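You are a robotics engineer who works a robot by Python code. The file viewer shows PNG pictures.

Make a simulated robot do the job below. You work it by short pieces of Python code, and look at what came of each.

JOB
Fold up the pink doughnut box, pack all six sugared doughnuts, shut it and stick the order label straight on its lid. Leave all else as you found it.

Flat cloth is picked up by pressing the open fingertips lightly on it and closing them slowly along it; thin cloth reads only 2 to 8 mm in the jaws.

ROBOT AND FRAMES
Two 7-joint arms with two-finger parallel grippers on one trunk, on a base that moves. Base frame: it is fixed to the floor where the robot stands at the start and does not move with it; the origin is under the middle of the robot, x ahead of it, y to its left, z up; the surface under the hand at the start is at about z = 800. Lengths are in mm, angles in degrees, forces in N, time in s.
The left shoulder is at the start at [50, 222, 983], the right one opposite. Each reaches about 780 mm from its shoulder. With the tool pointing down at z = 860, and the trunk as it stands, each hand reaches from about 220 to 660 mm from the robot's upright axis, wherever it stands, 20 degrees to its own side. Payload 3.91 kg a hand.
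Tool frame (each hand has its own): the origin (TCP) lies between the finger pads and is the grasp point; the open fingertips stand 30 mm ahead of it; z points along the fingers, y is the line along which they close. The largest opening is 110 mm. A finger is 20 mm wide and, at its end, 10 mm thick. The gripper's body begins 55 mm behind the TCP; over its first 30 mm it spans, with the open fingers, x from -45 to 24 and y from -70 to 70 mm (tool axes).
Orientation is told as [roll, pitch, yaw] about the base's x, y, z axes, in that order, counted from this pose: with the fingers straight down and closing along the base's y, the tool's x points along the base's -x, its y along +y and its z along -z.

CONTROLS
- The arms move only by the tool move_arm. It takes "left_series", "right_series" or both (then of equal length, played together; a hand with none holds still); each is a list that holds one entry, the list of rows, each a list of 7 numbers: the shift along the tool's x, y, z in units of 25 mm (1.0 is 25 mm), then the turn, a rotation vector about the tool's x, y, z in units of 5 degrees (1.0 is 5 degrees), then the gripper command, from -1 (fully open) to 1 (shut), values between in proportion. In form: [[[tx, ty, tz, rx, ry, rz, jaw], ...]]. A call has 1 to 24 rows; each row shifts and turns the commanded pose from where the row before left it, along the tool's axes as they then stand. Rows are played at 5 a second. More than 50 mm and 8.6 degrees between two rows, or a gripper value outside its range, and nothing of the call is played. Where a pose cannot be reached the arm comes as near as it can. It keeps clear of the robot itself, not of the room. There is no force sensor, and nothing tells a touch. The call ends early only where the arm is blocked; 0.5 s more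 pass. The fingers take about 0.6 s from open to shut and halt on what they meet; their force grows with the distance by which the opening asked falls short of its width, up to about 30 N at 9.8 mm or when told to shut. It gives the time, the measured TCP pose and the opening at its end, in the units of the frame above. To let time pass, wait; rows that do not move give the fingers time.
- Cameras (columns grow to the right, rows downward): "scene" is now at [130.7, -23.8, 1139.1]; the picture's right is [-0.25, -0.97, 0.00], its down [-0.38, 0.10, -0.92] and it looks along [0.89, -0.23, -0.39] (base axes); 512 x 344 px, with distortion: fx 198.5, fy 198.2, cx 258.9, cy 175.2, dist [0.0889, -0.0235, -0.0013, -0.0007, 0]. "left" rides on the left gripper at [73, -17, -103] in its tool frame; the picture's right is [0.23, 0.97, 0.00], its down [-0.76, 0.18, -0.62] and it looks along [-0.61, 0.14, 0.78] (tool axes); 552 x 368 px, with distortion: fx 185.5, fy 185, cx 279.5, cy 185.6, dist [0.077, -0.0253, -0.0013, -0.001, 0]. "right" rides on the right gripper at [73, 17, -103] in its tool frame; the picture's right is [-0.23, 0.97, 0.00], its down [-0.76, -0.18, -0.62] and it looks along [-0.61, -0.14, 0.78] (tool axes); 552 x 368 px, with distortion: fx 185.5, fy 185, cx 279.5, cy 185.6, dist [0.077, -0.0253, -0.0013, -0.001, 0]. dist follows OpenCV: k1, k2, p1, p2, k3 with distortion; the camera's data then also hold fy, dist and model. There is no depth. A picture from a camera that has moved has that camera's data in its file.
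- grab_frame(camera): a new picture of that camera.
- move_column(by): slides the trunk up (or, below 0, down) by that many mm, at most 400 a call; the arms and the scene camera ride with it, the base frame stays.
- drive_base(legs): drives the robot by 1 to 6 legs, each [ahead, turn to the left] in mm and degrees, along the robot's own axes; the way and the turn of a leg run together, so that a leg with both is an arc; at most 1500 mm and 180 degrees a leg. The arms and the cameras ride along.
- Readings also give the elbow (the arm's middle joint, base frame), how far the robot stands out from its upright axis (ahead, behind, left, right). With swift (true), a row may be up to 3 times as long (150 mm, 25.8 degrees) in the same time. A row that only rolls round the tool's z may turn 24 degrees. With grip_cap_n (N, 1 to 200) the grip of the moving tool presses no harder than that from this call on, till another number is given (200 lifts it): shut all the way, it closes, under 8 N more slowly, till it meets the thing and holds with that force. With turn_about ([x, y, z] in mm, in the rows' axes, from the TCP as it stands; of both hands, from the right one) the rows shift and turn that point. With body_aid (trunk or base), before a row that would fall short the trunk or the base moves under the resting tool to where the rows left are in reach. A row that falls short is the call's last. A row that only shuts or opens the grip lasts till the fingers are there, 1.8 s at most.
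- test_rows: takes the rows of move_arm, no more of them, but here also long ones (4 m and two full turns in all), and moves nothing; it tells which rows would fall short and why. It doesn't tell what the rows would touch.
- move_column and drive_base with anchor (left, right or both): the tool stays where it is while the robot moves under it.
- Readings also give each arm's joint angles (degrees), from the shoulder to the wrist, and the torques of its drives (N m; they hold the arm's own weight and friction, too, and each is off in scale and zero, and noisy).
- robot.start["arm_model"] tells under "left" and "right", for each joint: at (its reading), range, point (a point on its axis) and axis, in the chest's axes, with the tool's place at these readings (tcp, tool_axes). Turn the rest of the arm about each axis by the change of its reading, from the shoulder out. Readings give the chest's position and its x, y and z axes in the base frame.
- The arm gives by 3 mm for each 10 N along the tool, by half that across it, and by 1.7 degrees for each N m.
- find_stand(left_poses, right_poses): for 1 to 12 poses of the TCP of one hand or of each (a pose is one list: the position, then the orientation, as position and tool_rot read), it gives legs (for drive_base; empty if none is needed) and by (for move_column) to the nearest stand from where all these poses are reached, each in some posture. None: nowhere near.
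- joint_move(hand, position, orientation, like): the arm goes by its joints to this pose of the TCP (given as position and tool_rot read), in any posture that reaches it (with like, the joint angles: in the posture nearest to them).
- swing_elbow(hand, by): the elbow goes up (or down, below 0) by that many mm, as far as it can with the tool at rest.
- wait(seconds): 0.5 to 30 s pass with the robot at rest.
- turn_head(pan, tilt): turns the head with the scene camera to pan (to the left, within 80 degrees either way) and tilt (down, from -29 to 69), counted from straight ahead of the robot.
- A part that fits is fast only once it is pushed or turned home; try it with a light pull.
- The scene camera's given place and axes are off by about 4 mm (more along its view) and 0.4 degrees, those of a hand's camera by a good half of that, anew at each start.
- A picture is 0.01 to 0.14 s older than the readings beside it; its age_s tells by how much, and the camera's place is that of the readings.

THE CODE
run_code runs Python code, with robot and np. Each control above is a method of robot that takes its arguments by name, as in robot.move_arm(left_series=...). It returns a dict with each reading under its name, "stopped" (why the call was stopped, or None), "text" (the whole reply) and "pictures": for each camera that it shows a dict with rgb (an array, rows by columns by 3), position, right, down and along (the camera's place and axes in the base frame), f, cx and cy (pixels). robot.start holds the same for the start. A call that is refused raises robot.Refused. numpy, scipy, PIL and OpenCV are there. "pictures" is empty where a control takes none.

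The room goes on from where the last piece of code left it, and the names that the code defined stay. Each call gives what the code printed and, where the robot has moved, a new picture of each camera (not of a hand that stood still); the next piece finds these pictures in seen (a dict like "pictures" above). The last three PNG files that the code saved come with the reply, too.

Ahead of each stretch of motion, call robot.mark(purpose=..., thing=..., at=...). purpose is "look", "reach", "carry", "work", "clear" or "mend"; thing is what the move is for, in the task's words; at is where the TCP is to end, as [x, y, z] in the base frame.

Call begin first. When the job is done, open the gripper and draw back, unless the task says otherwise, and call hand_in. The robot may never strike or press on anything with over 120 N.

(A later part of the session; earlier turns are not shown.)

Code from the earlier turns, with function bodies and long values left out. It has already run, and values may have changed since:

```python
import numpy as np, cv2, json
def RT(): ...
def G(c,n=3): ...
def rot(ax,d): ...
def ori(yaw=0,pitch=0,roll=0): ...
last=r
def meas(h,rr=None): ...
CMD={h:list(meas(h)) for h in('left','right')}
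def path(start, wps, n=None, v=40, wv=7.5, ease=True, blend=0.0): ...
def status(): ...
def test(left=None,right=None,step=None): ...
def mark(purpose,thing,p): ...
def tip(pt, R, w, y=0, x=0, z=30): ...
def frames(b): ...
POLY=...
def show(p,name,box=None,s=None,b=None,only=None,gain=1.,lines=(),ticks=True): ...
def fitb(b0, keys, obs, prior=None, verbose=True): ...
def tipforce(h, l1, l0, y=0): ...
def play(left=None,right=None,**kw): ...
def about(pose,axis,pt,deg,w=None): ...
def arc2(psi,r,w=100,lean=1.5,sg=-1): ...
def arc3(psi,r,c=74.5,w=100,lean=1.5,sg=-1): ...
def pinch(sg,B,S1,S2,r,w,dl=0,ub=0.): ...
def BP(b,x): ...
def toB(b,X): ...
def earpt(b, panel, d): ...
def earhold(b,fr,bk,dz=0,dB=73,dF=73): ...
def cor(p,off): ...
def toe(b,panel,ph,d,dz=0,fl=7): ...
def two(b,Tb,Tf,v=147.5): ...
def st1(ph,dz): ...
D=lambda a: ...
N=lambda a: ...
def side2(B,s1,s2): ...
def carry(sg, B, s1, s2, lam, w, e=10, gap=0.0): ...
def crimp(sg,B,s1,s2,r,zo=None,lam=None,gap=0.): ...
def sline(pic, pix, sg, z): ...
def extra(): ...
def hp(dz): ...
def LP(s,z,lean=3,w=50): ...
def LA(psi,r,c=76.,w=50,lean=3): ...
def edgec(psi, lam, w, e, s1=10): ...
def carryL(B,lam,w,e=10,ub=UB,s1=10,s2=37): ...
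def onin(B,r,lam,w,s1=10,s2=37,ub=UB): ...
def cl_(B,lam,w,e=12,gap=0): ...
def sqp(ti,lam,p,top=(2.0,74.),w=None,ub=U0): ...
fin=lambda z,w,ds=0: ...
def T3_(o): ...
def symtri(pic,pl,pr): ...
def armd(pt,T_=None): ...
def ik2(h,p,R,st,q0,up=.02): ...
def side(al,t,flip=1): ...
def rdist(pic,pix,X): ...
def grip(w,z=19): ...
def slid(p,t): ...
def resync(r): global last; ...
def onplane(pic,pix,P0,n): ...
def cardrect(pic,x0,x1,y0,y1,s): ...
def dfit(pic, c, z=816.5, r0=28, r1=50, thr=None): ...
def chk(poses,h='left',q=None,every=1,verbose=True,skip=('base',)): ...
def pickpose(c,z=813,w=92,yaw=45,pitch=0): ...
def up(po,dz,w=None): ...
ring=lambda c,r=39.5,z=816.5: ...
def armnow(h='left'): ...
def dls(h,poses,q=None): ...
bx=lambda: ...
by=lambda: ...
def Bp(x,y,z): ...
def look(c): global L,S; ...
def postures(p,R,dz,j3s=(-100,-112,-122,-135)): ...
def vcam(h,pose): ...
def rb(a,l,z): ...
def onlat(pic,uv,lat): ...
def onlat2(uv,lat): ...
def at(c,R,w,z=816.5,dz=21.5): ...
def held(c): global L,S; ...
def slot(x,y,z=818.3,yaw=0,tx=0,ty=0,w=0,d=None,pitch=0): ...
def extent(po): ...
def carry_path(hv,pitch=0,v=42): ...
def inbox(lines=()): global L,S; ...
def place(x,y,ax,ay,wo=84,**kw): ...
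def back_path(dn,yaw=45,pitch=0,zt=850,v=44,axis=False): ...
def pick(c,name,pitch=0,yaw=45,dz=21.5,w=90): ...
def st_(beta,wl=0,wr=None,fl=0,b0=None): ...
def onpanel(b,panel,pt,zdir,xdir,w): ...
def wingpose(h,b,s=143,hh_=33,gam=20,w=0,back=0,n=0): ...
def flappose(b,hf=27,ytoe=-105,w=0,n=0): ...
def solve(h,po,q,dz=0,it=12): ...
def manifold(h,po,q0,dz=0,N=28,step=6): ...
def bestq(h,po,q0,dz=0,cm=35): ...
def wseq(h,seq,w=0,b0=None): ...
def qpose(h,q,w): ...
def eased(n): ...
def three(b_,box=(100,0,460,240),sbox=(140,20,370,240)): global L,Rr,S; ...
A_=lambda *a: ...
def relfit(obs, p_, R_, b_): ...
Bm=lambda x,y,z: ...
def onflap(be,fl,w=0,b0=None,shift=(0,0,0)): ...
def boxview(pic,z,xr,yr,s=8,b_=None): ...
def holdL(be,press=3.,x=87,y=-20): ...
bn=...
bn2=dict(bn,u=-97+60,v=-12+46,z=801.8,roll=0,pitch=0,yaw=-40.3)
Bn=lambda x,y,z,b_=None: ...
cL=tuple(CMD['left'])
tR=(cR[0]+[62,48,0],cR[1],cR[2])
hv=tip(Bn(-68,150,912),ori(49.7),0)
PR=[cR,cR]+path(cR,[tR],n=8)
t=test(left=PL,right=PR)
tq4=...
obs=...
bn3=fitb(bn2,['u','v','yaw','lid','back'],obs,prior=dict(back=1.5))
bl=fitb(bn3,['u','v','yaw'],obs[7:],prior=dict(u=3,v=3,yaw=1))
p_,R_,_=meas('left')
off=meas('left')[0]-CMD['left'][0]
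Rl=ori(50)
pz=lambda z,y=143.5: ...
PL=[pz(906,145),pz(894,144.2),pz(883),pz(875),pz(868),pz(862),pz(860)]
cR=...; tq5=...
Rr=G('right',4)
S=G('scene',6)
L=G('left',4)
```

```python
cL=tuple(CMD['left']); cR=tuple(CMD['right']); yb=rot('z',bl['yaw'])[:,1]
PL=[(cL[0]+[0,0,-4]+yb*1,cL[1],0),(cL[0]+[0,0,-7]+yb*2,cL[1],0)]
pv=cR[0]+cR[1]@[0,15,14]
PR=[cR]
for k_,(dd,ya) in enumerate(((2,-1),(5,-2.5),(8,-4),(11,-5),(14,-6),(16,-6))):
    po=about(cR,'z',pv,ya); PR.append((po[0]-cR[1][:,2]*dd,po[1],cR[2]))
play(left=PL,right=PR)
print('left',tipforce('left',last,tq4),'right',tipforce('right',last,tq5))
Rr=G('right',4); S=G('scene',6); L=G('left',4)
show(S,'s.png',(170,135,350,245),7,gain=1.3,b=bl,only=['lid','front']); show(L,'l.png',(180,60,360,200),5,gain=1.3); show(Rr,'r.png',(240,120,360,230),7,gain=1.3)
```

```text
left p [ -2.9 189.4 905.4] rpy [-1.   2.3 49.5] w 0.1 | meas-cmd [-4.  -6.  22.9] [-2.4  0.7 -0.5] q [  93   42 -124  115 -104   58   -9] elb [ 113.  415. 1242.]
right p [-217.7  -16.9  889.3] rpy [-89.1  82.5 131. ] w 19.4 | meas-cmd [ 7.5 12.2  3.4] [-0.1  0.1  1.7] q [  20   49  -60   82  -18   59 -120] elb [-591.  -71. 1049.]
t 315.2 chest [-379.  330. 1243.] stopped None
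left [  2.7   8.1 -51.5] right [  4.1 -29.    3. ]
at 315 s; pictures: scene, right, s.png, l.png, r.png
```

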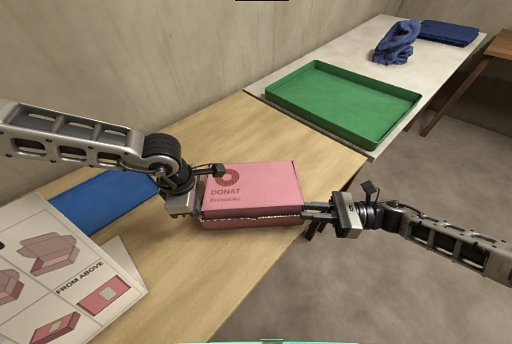

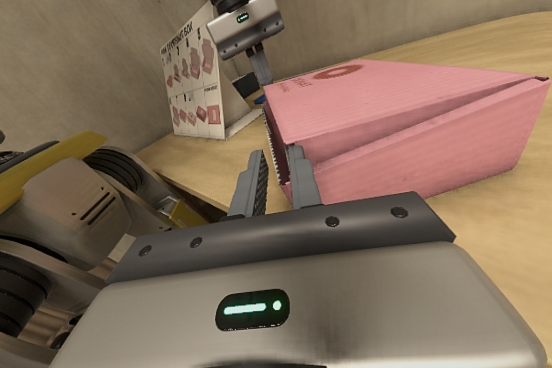

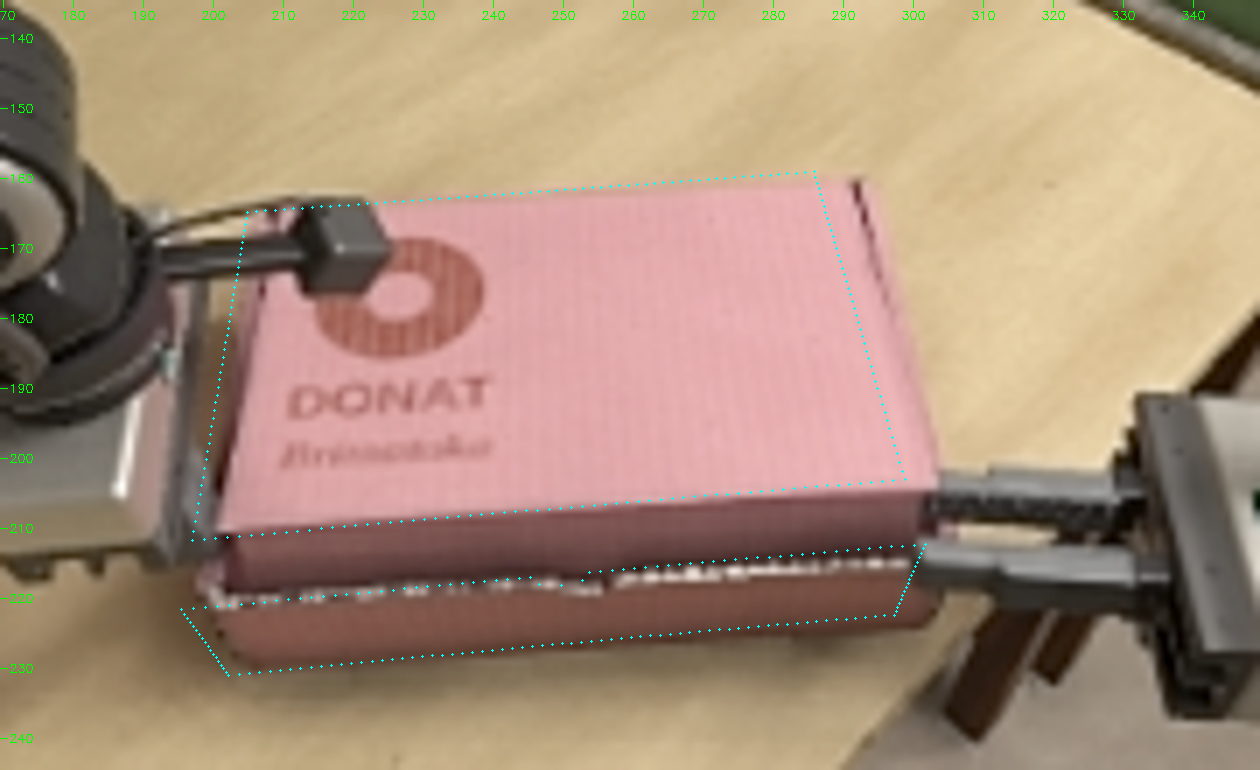

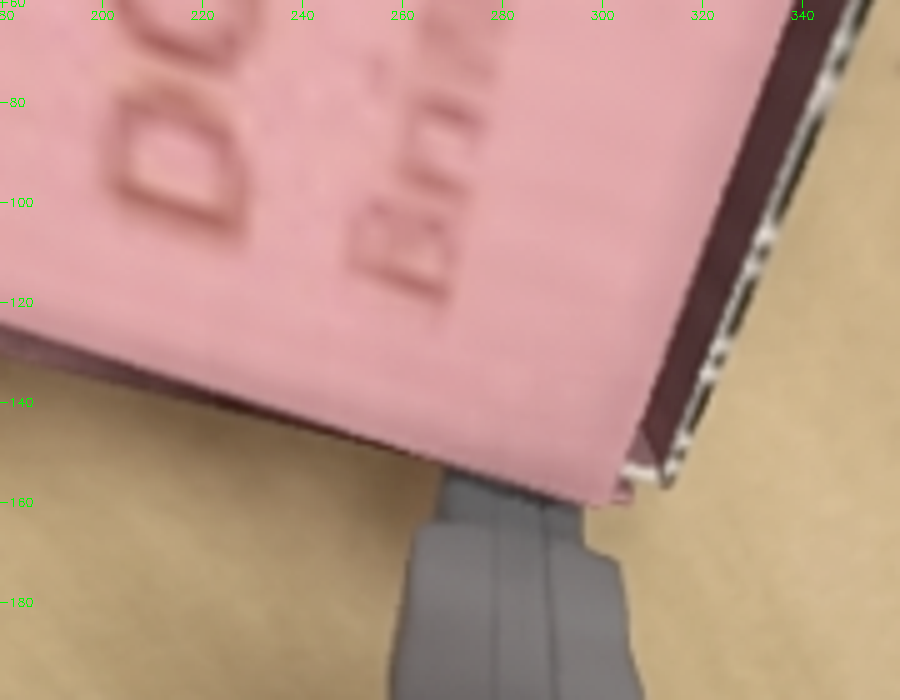

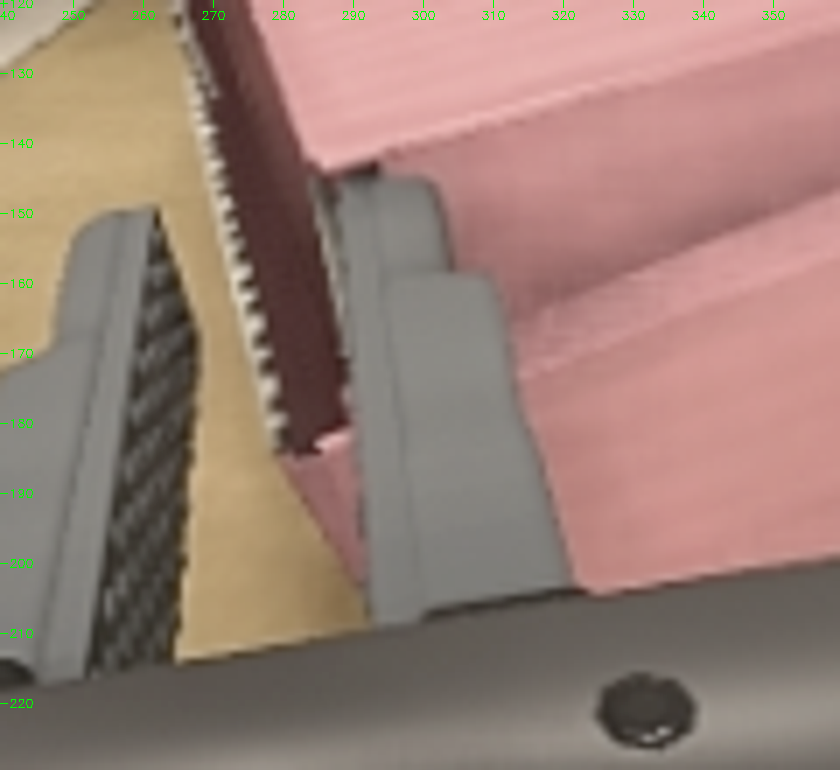

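```python
import inspect
S=G('scene'); Rr=G('right'); L=G('left')
show(S,'s.png'); show(Rr,'r.png'); show(L,'l.png'); status(); print(bl)
```

```text
left p [ -2.9 189.4 905.4] rpy [-1.   2.3 49.5] w 0.1 | meas-cmd [-4.  -6.  22.9] [-2.4  0.7 -0.5] q [  93   42 -124  115 -104   58   -9] elb [ 113.  415. 1242.]
right p [-217.7  -16.9  889.3] rpy [-89.1  82.5 131. ] w 19.4 | meas-cmd [ 7.5 12.2  3.4] [-0.1  0.1  1.7] q [  20   49  -60   82  -18   59 -120] elb [-591.  -71. 1049.]
t 315.2 chest [-379.  330. 1243.] stopped None
{'u': -38.437240957154195, 'v': 38.94685020948484, 'yaw': -40.04053731390833, 'z': 801.8, 'front': 85.86439133148839, 'back': 86.1886177252554, 'lid': 85.89850383601083, 'flap': 94, 'eFL': 90, 'eFR': 90, 'eBL': 90, 'eBR': 90, 'oL': 90, 'tL': 90, 'iL': 90, 'oR': 90, 'tR': 89, 'iR': 91, 'wL': 88, 'wR': 88, 'pitch': 0, 'roll': 0}
at 315 s; pictures: s.png, r.png, l.png
```

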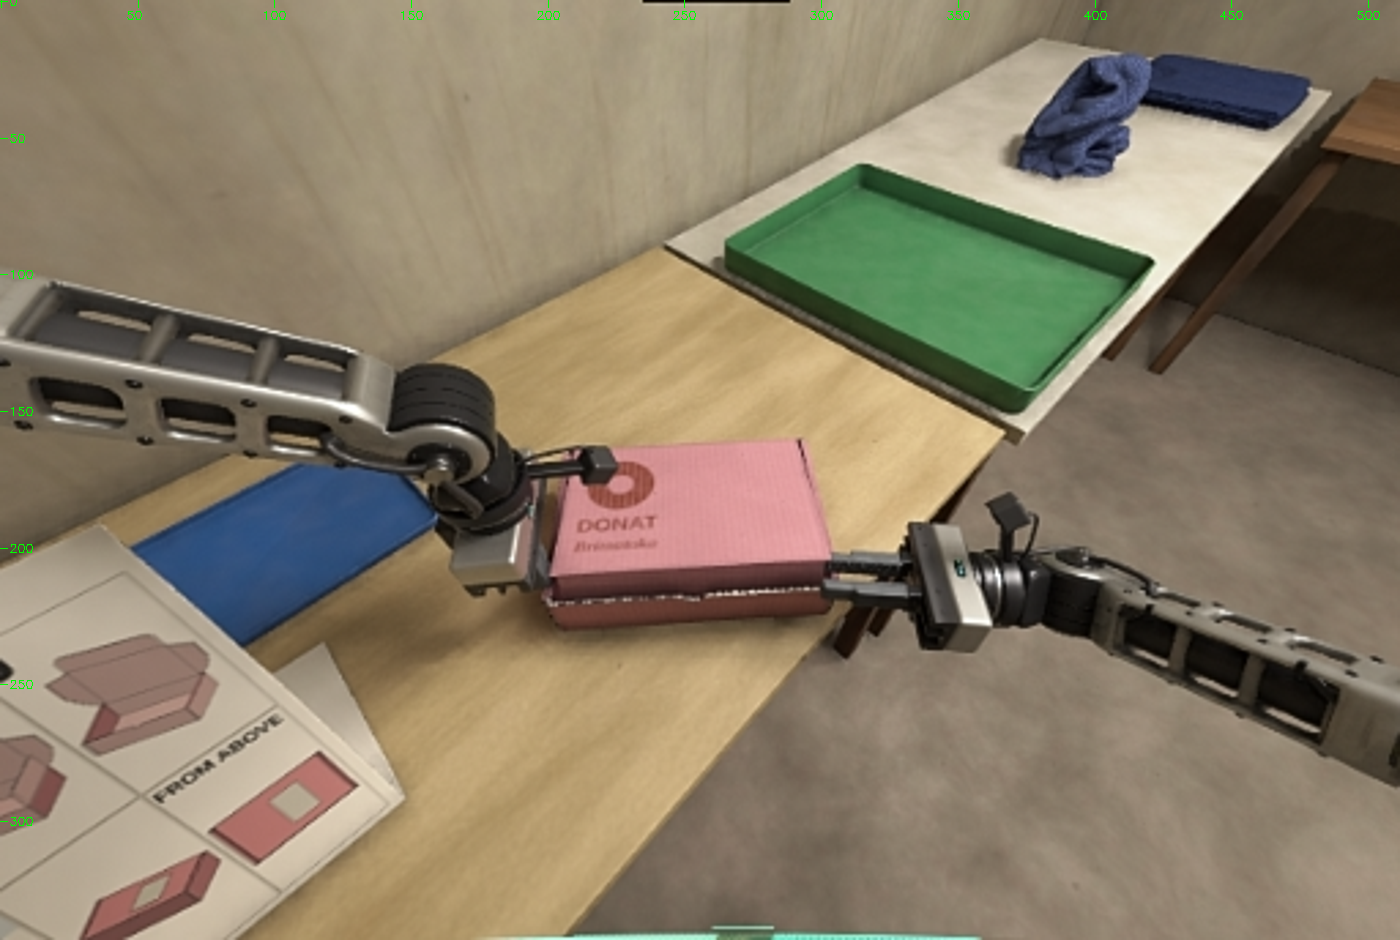

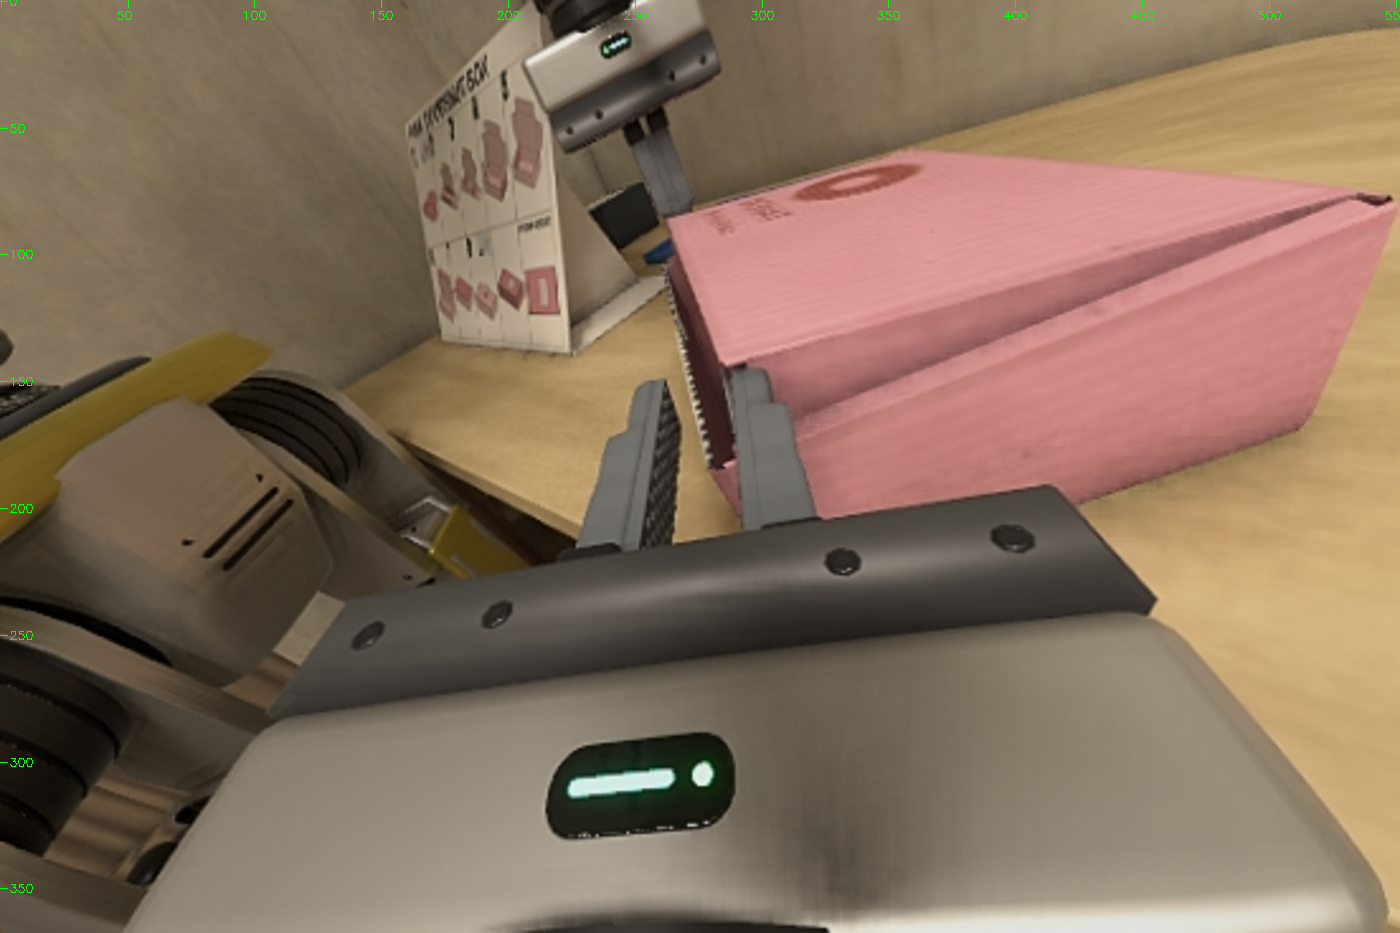

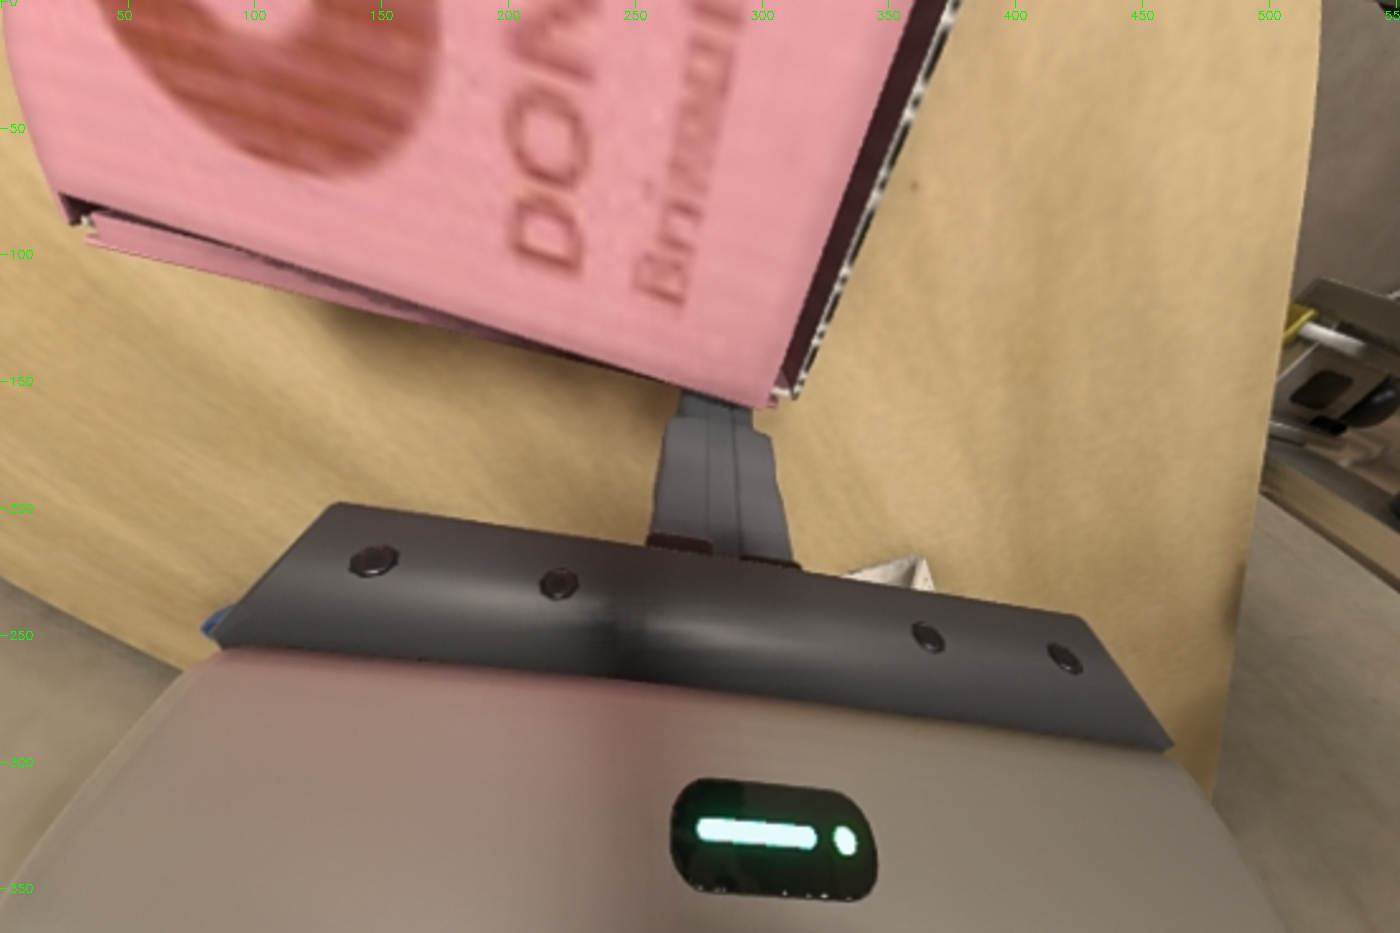

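```python
p,R,w=CMD['right']; tgt=(p-R[:,2]*14,R,w)
mark('mend','free the finger from the box lid',tgt[0])
play(right=path(CMD['right'],[tgt],n=4,ease=False))
Rr=G('right'); S=G('scene'); show(Rr,'r.png',(180,60,460,247)); show(S,'s.png',(150,130,370,270))
```

```text
left p [ -2.7 189.4 905.5] rpy [-0.9  1.9 49.7] w 0.1 | meas-cmd [-3.8 -5.9 23. ] [-2.   0.5 -0.3] q [  93   42 -124  115 -104   58   -9] elb [ 113.  415. 1242.]
right p [-234.   -39.1  886.6] rpy [-88.9  82.7 129.8] w 20.0 | meas-cmd [ 2.1 -1.3  0.7] [-0.2 -0.   0.3] q [  19   51  -59   80  -17   62 -121] elb [-600.  -75. 1055.]
t 317.0 chest [-380.  329. 1243.] stopped None
at 317 s; pictures: scene, right, r.png, s.png
```

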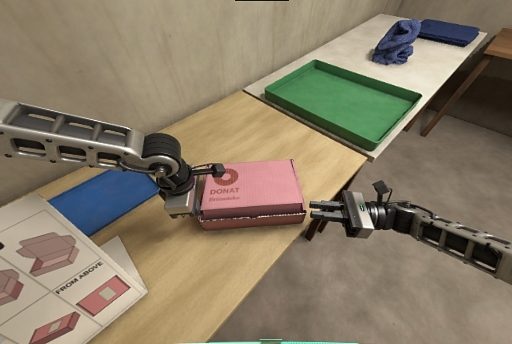

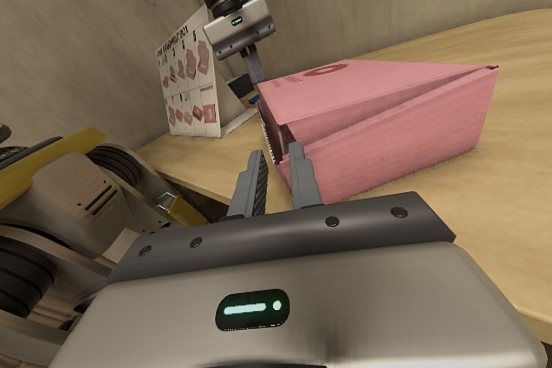

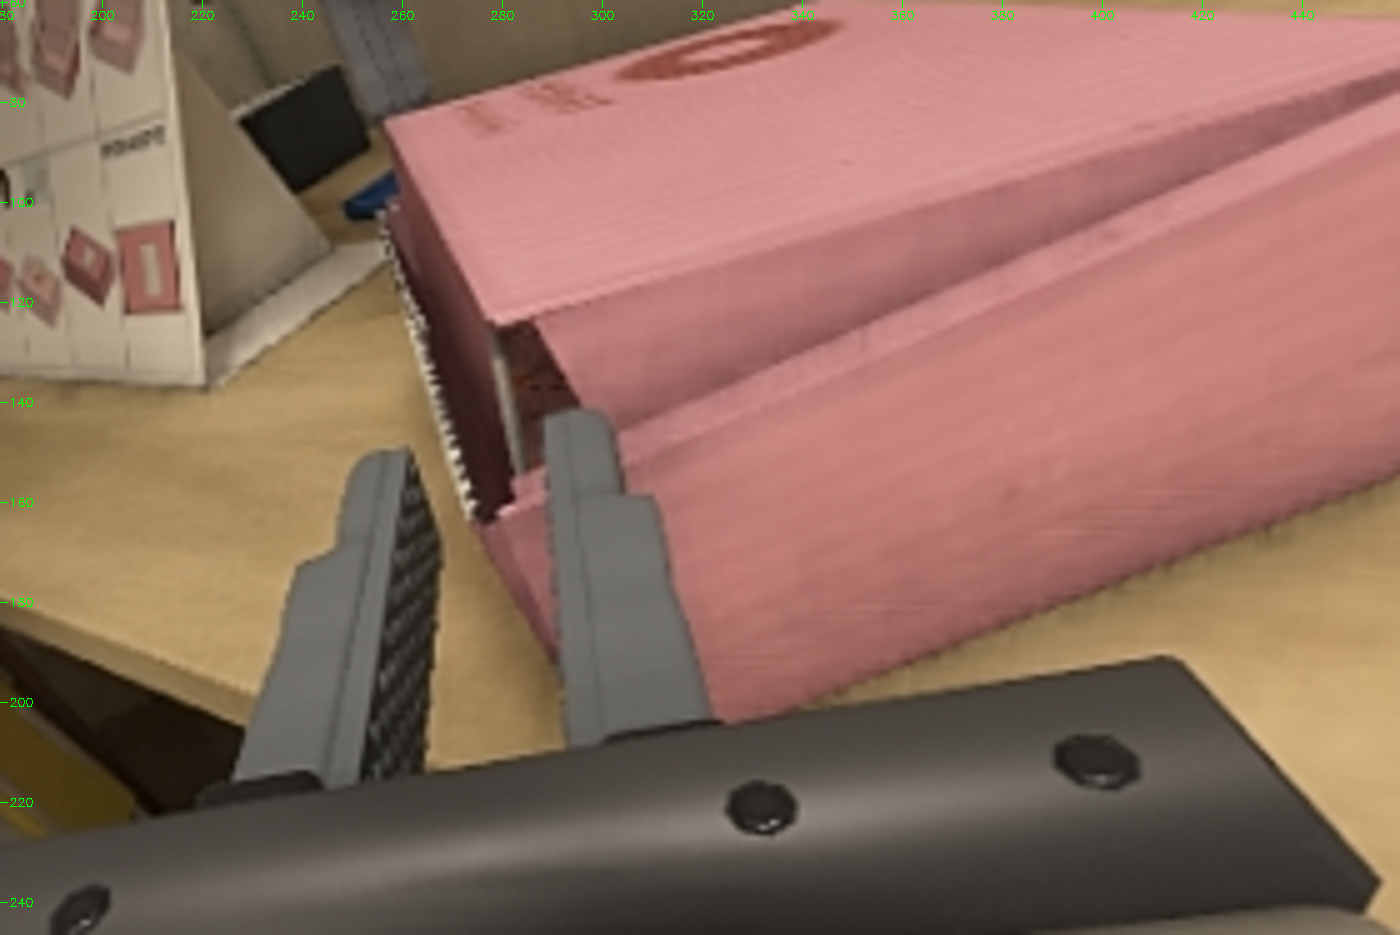

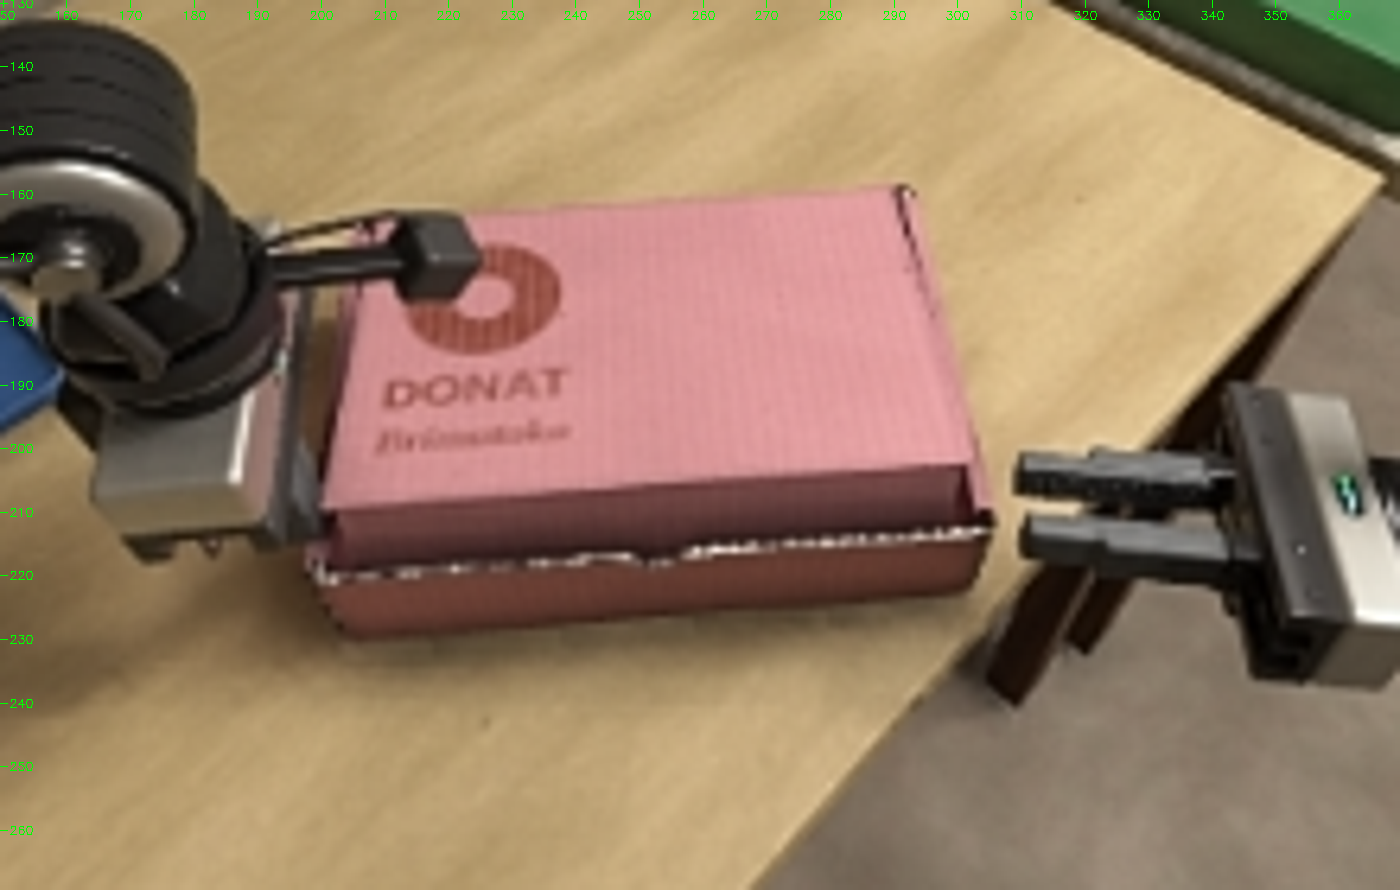

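```python
print(POLY); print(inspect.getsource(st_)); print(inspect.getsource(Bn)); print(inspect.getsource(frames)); print(A_)
b_=dict(bl,u=-45,v=31,yaw=-41)
show(S,'s.png',(180,140,320,240),b=b_,only=['base','front','lid','oL','oR','tR','tL'])
show(Rr,'r.png',(230,30,520,230),b=b_,only=['base','front','lid','oL','oR','tR','tL'])
```

```text
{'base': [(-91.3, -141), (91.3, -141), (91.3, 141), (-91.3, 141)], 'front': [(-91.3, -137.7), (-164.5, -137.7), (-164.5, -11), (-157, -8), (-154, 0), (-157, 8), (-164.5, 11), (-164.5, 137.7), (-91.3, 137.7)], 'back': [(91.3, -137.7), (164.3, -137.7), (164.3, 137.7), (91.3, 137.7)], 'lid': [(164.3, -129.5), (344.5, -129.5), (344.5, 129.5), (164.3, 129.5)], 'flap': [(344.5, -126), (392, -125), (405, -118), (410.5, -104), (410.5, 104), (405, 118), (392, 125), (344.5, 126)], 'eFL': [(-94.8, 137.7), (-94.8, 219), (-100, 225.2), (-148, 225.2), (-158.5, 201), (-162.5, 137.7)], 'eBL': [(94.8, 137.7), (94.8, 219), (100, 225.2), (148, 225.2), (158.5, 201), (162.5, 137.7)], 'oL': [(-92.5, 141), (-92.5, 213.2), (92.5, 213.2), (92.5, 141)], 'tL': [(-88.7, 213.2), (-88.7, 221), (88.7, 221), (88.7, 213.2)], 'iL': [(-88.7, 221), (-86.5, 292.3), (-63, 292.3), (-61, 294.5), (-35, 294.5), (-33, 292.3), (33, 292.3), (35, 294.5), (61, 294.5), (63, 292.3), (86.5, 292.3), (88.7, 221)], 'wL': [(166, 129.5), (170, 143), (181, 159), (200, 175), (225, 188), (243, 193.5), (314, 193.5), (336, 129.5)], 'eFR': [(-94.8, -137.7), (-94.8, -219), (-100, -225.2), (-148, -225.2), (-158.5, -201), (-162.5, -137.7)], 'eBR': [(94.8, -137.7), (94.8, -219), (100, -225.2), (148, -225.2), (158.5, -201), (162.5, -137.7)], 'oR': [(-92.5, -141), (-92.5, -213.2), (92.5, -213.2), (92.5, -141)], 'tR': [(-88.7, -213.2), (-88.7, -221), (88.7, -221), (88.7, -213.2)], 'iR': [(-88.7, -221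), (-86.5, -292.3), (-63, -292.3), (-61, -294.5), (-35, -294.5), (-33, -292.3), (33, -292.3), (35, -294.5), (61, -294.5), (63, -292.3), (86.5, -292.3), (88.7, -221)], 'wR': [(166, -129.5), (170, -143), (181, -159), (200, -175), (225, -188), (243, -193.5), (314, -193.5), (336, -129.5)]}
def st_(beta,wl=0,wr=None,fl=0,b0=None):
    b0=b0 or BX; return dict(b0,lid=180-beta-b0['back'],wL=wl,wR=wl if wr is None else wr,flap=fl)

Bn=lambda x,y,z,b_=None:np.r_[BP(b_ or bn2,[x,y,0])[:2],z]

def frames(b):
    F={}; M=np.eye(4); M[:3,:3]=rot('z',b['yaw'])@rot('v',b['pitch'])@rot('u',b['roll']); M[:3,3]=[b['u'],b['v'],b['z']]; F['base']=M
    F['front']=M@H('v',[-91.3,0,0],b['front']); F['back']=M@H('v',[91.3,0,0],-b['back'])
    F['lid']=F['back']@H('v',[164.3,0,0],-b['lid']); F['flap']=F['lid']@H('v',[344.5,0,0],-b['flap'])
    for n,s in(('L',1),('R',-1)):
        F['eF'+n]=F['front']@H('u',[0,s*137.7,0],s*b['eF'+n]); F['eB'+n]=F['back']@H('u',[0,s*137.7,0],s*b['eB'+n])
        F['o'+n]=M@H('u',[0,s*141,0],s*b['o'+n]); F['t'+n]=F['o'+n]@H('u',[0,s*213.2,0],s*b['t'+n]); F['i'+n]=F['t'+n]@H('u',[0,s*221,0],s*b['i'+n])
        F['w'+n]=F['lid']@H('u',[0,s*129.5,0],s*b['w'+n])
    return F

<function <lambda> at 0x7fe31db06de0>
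at 317 s; pictures: s.png, r.png
```

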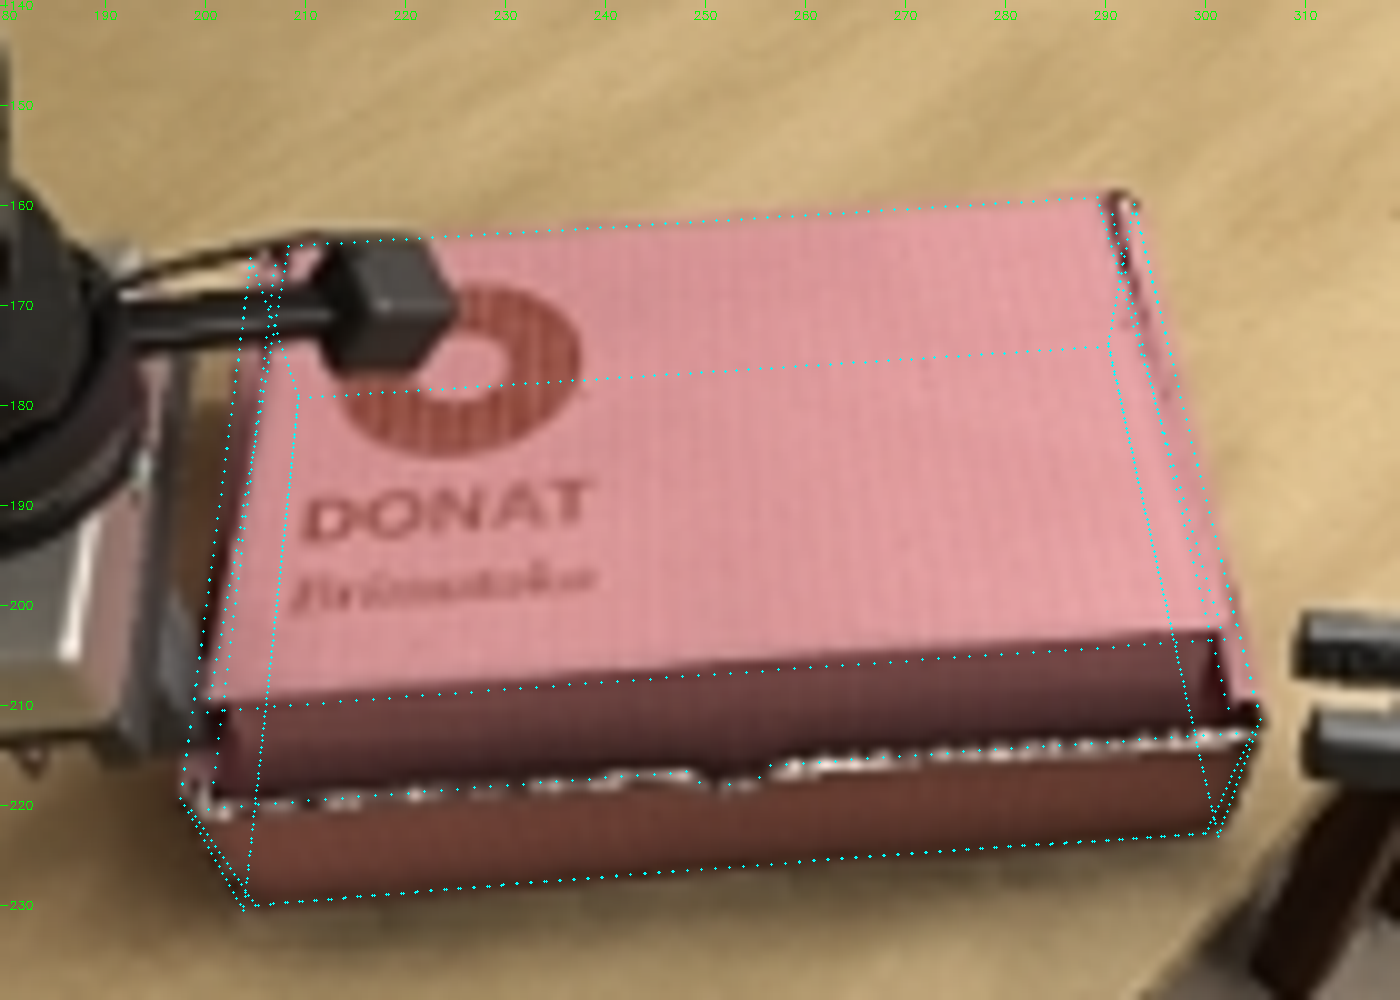

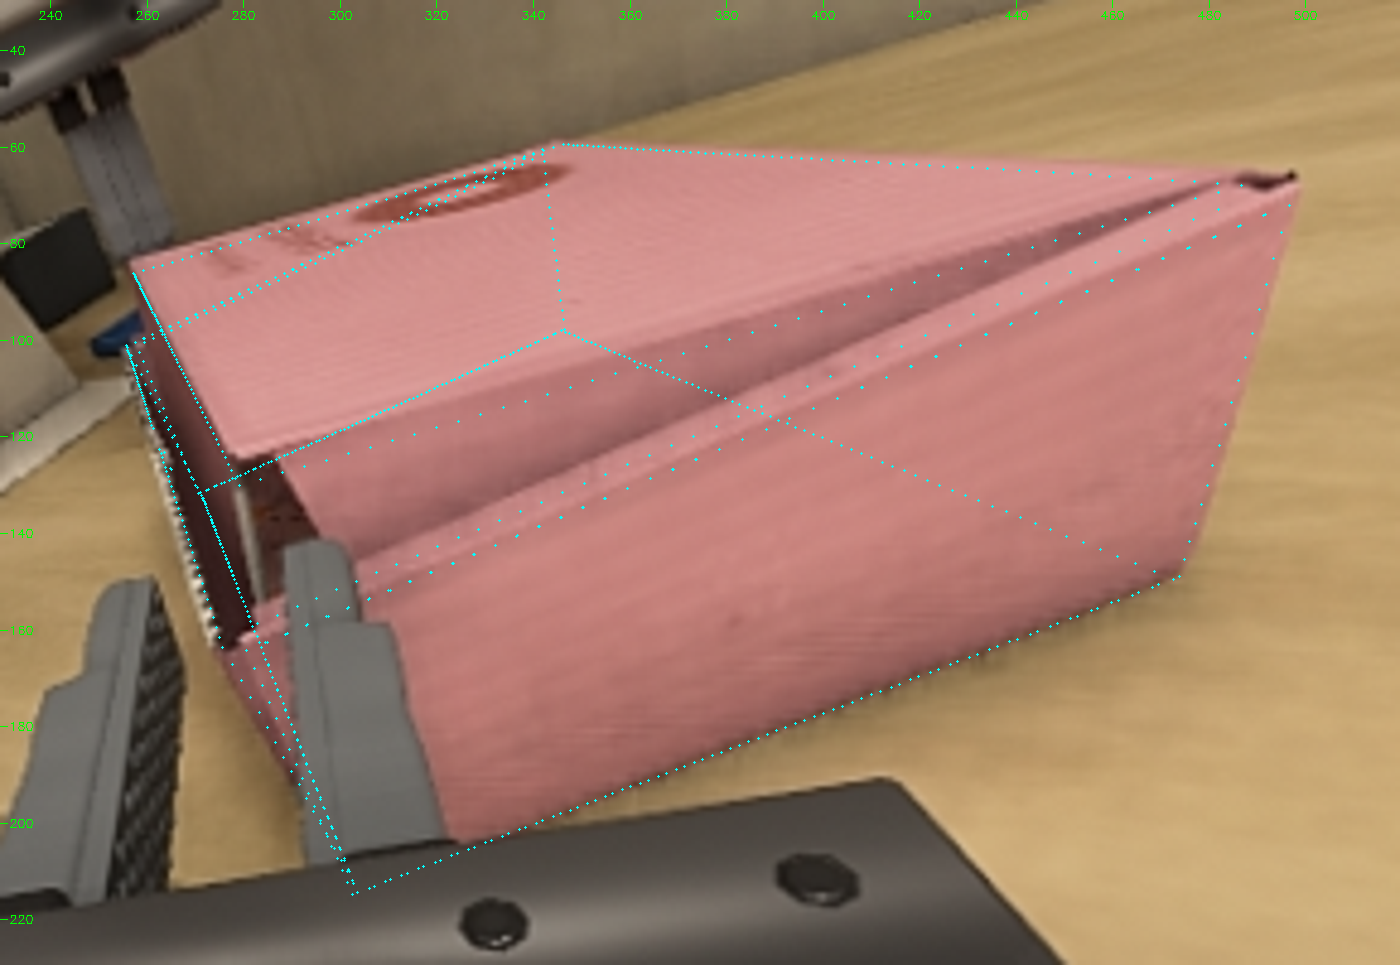

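```python
bl=dict(bl,u=-45,v=31,yaw=-41)
R0=CMD['left'][1]; c0=CMD['left'][0]
a=(np.array([c0[0]-2.0,c0[1]-3.0,906.]),R0,0.)
b1=(np.array([c0[0]-2,c0[1]-3,948.]),R0,0.)
Rp=ori(15,0,0)
h1=tip(Bn(-60,70,925,bl),ori(30),0.); h2=tip(Bn(-60,0,921,bl),Rp,0.); h3=tip(Bn(-60,0,903,bl),Rp,0.); dn=tip(Bn(-61,0,873,bl),Rp,0.)
P1=path(CMD['left'],[a],n=3,ease=False)+path(a,[b1],n=2,ease=False)
P2=path(b1,[h1,h2,h3],v=35,blend=0.5)
P3=path(h3,[dn],n=6,ease=False)
print(len(P1),len(P2),len(P3))
print(test(left=P1+P2+P3))
```

```text
5 9 6
every row is in reach
{'stopped': None, 'text': 'every row is in reach', 'every row is in reach': '', 'pictures': {}}
at 317 s; pictures: scene
```

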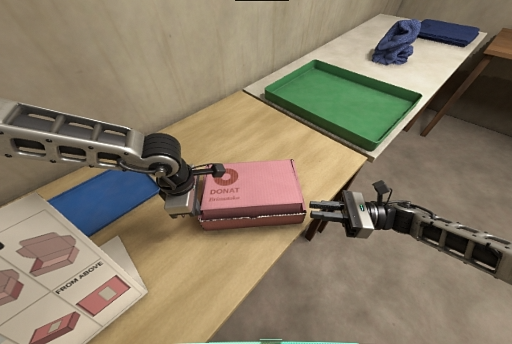

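```python
mark('work','shut the box lid',dn[0])
play(left=P1+P2+P3)
Rr=G('right'); S=G('scene'); L=G('left'); show(Rr,'r.png',(230,30,520,230)); show(S,'s.png',(180,140,320,240)); show(L,'l.png')
```

```text
left p [-91.4  72.  903.3] rpy [-0.3  0.  64.8] w 0.1 | meas-cmd [-0.4  0.9  0.3] [-0.2 -0.2 49.8] q [  88   14 -116   98  -97   64   16] elb [  58.  281. 1221.]
right p [-231.4  -40.1  888. ] rpy [-88.   82.4 130.8] w 20.0 | meas-cmd [ 4.7 -2.3  2.1] [-39.2 -30.9   0.5] q [  19   51  -59   80  -17   62 -121] elb [-600.  -75. 1055.]
t 321.4 chest [-376.  327. 1243.] stopped None
at 321 s; pictures: scene, left, r.png, s.png, l.png
```

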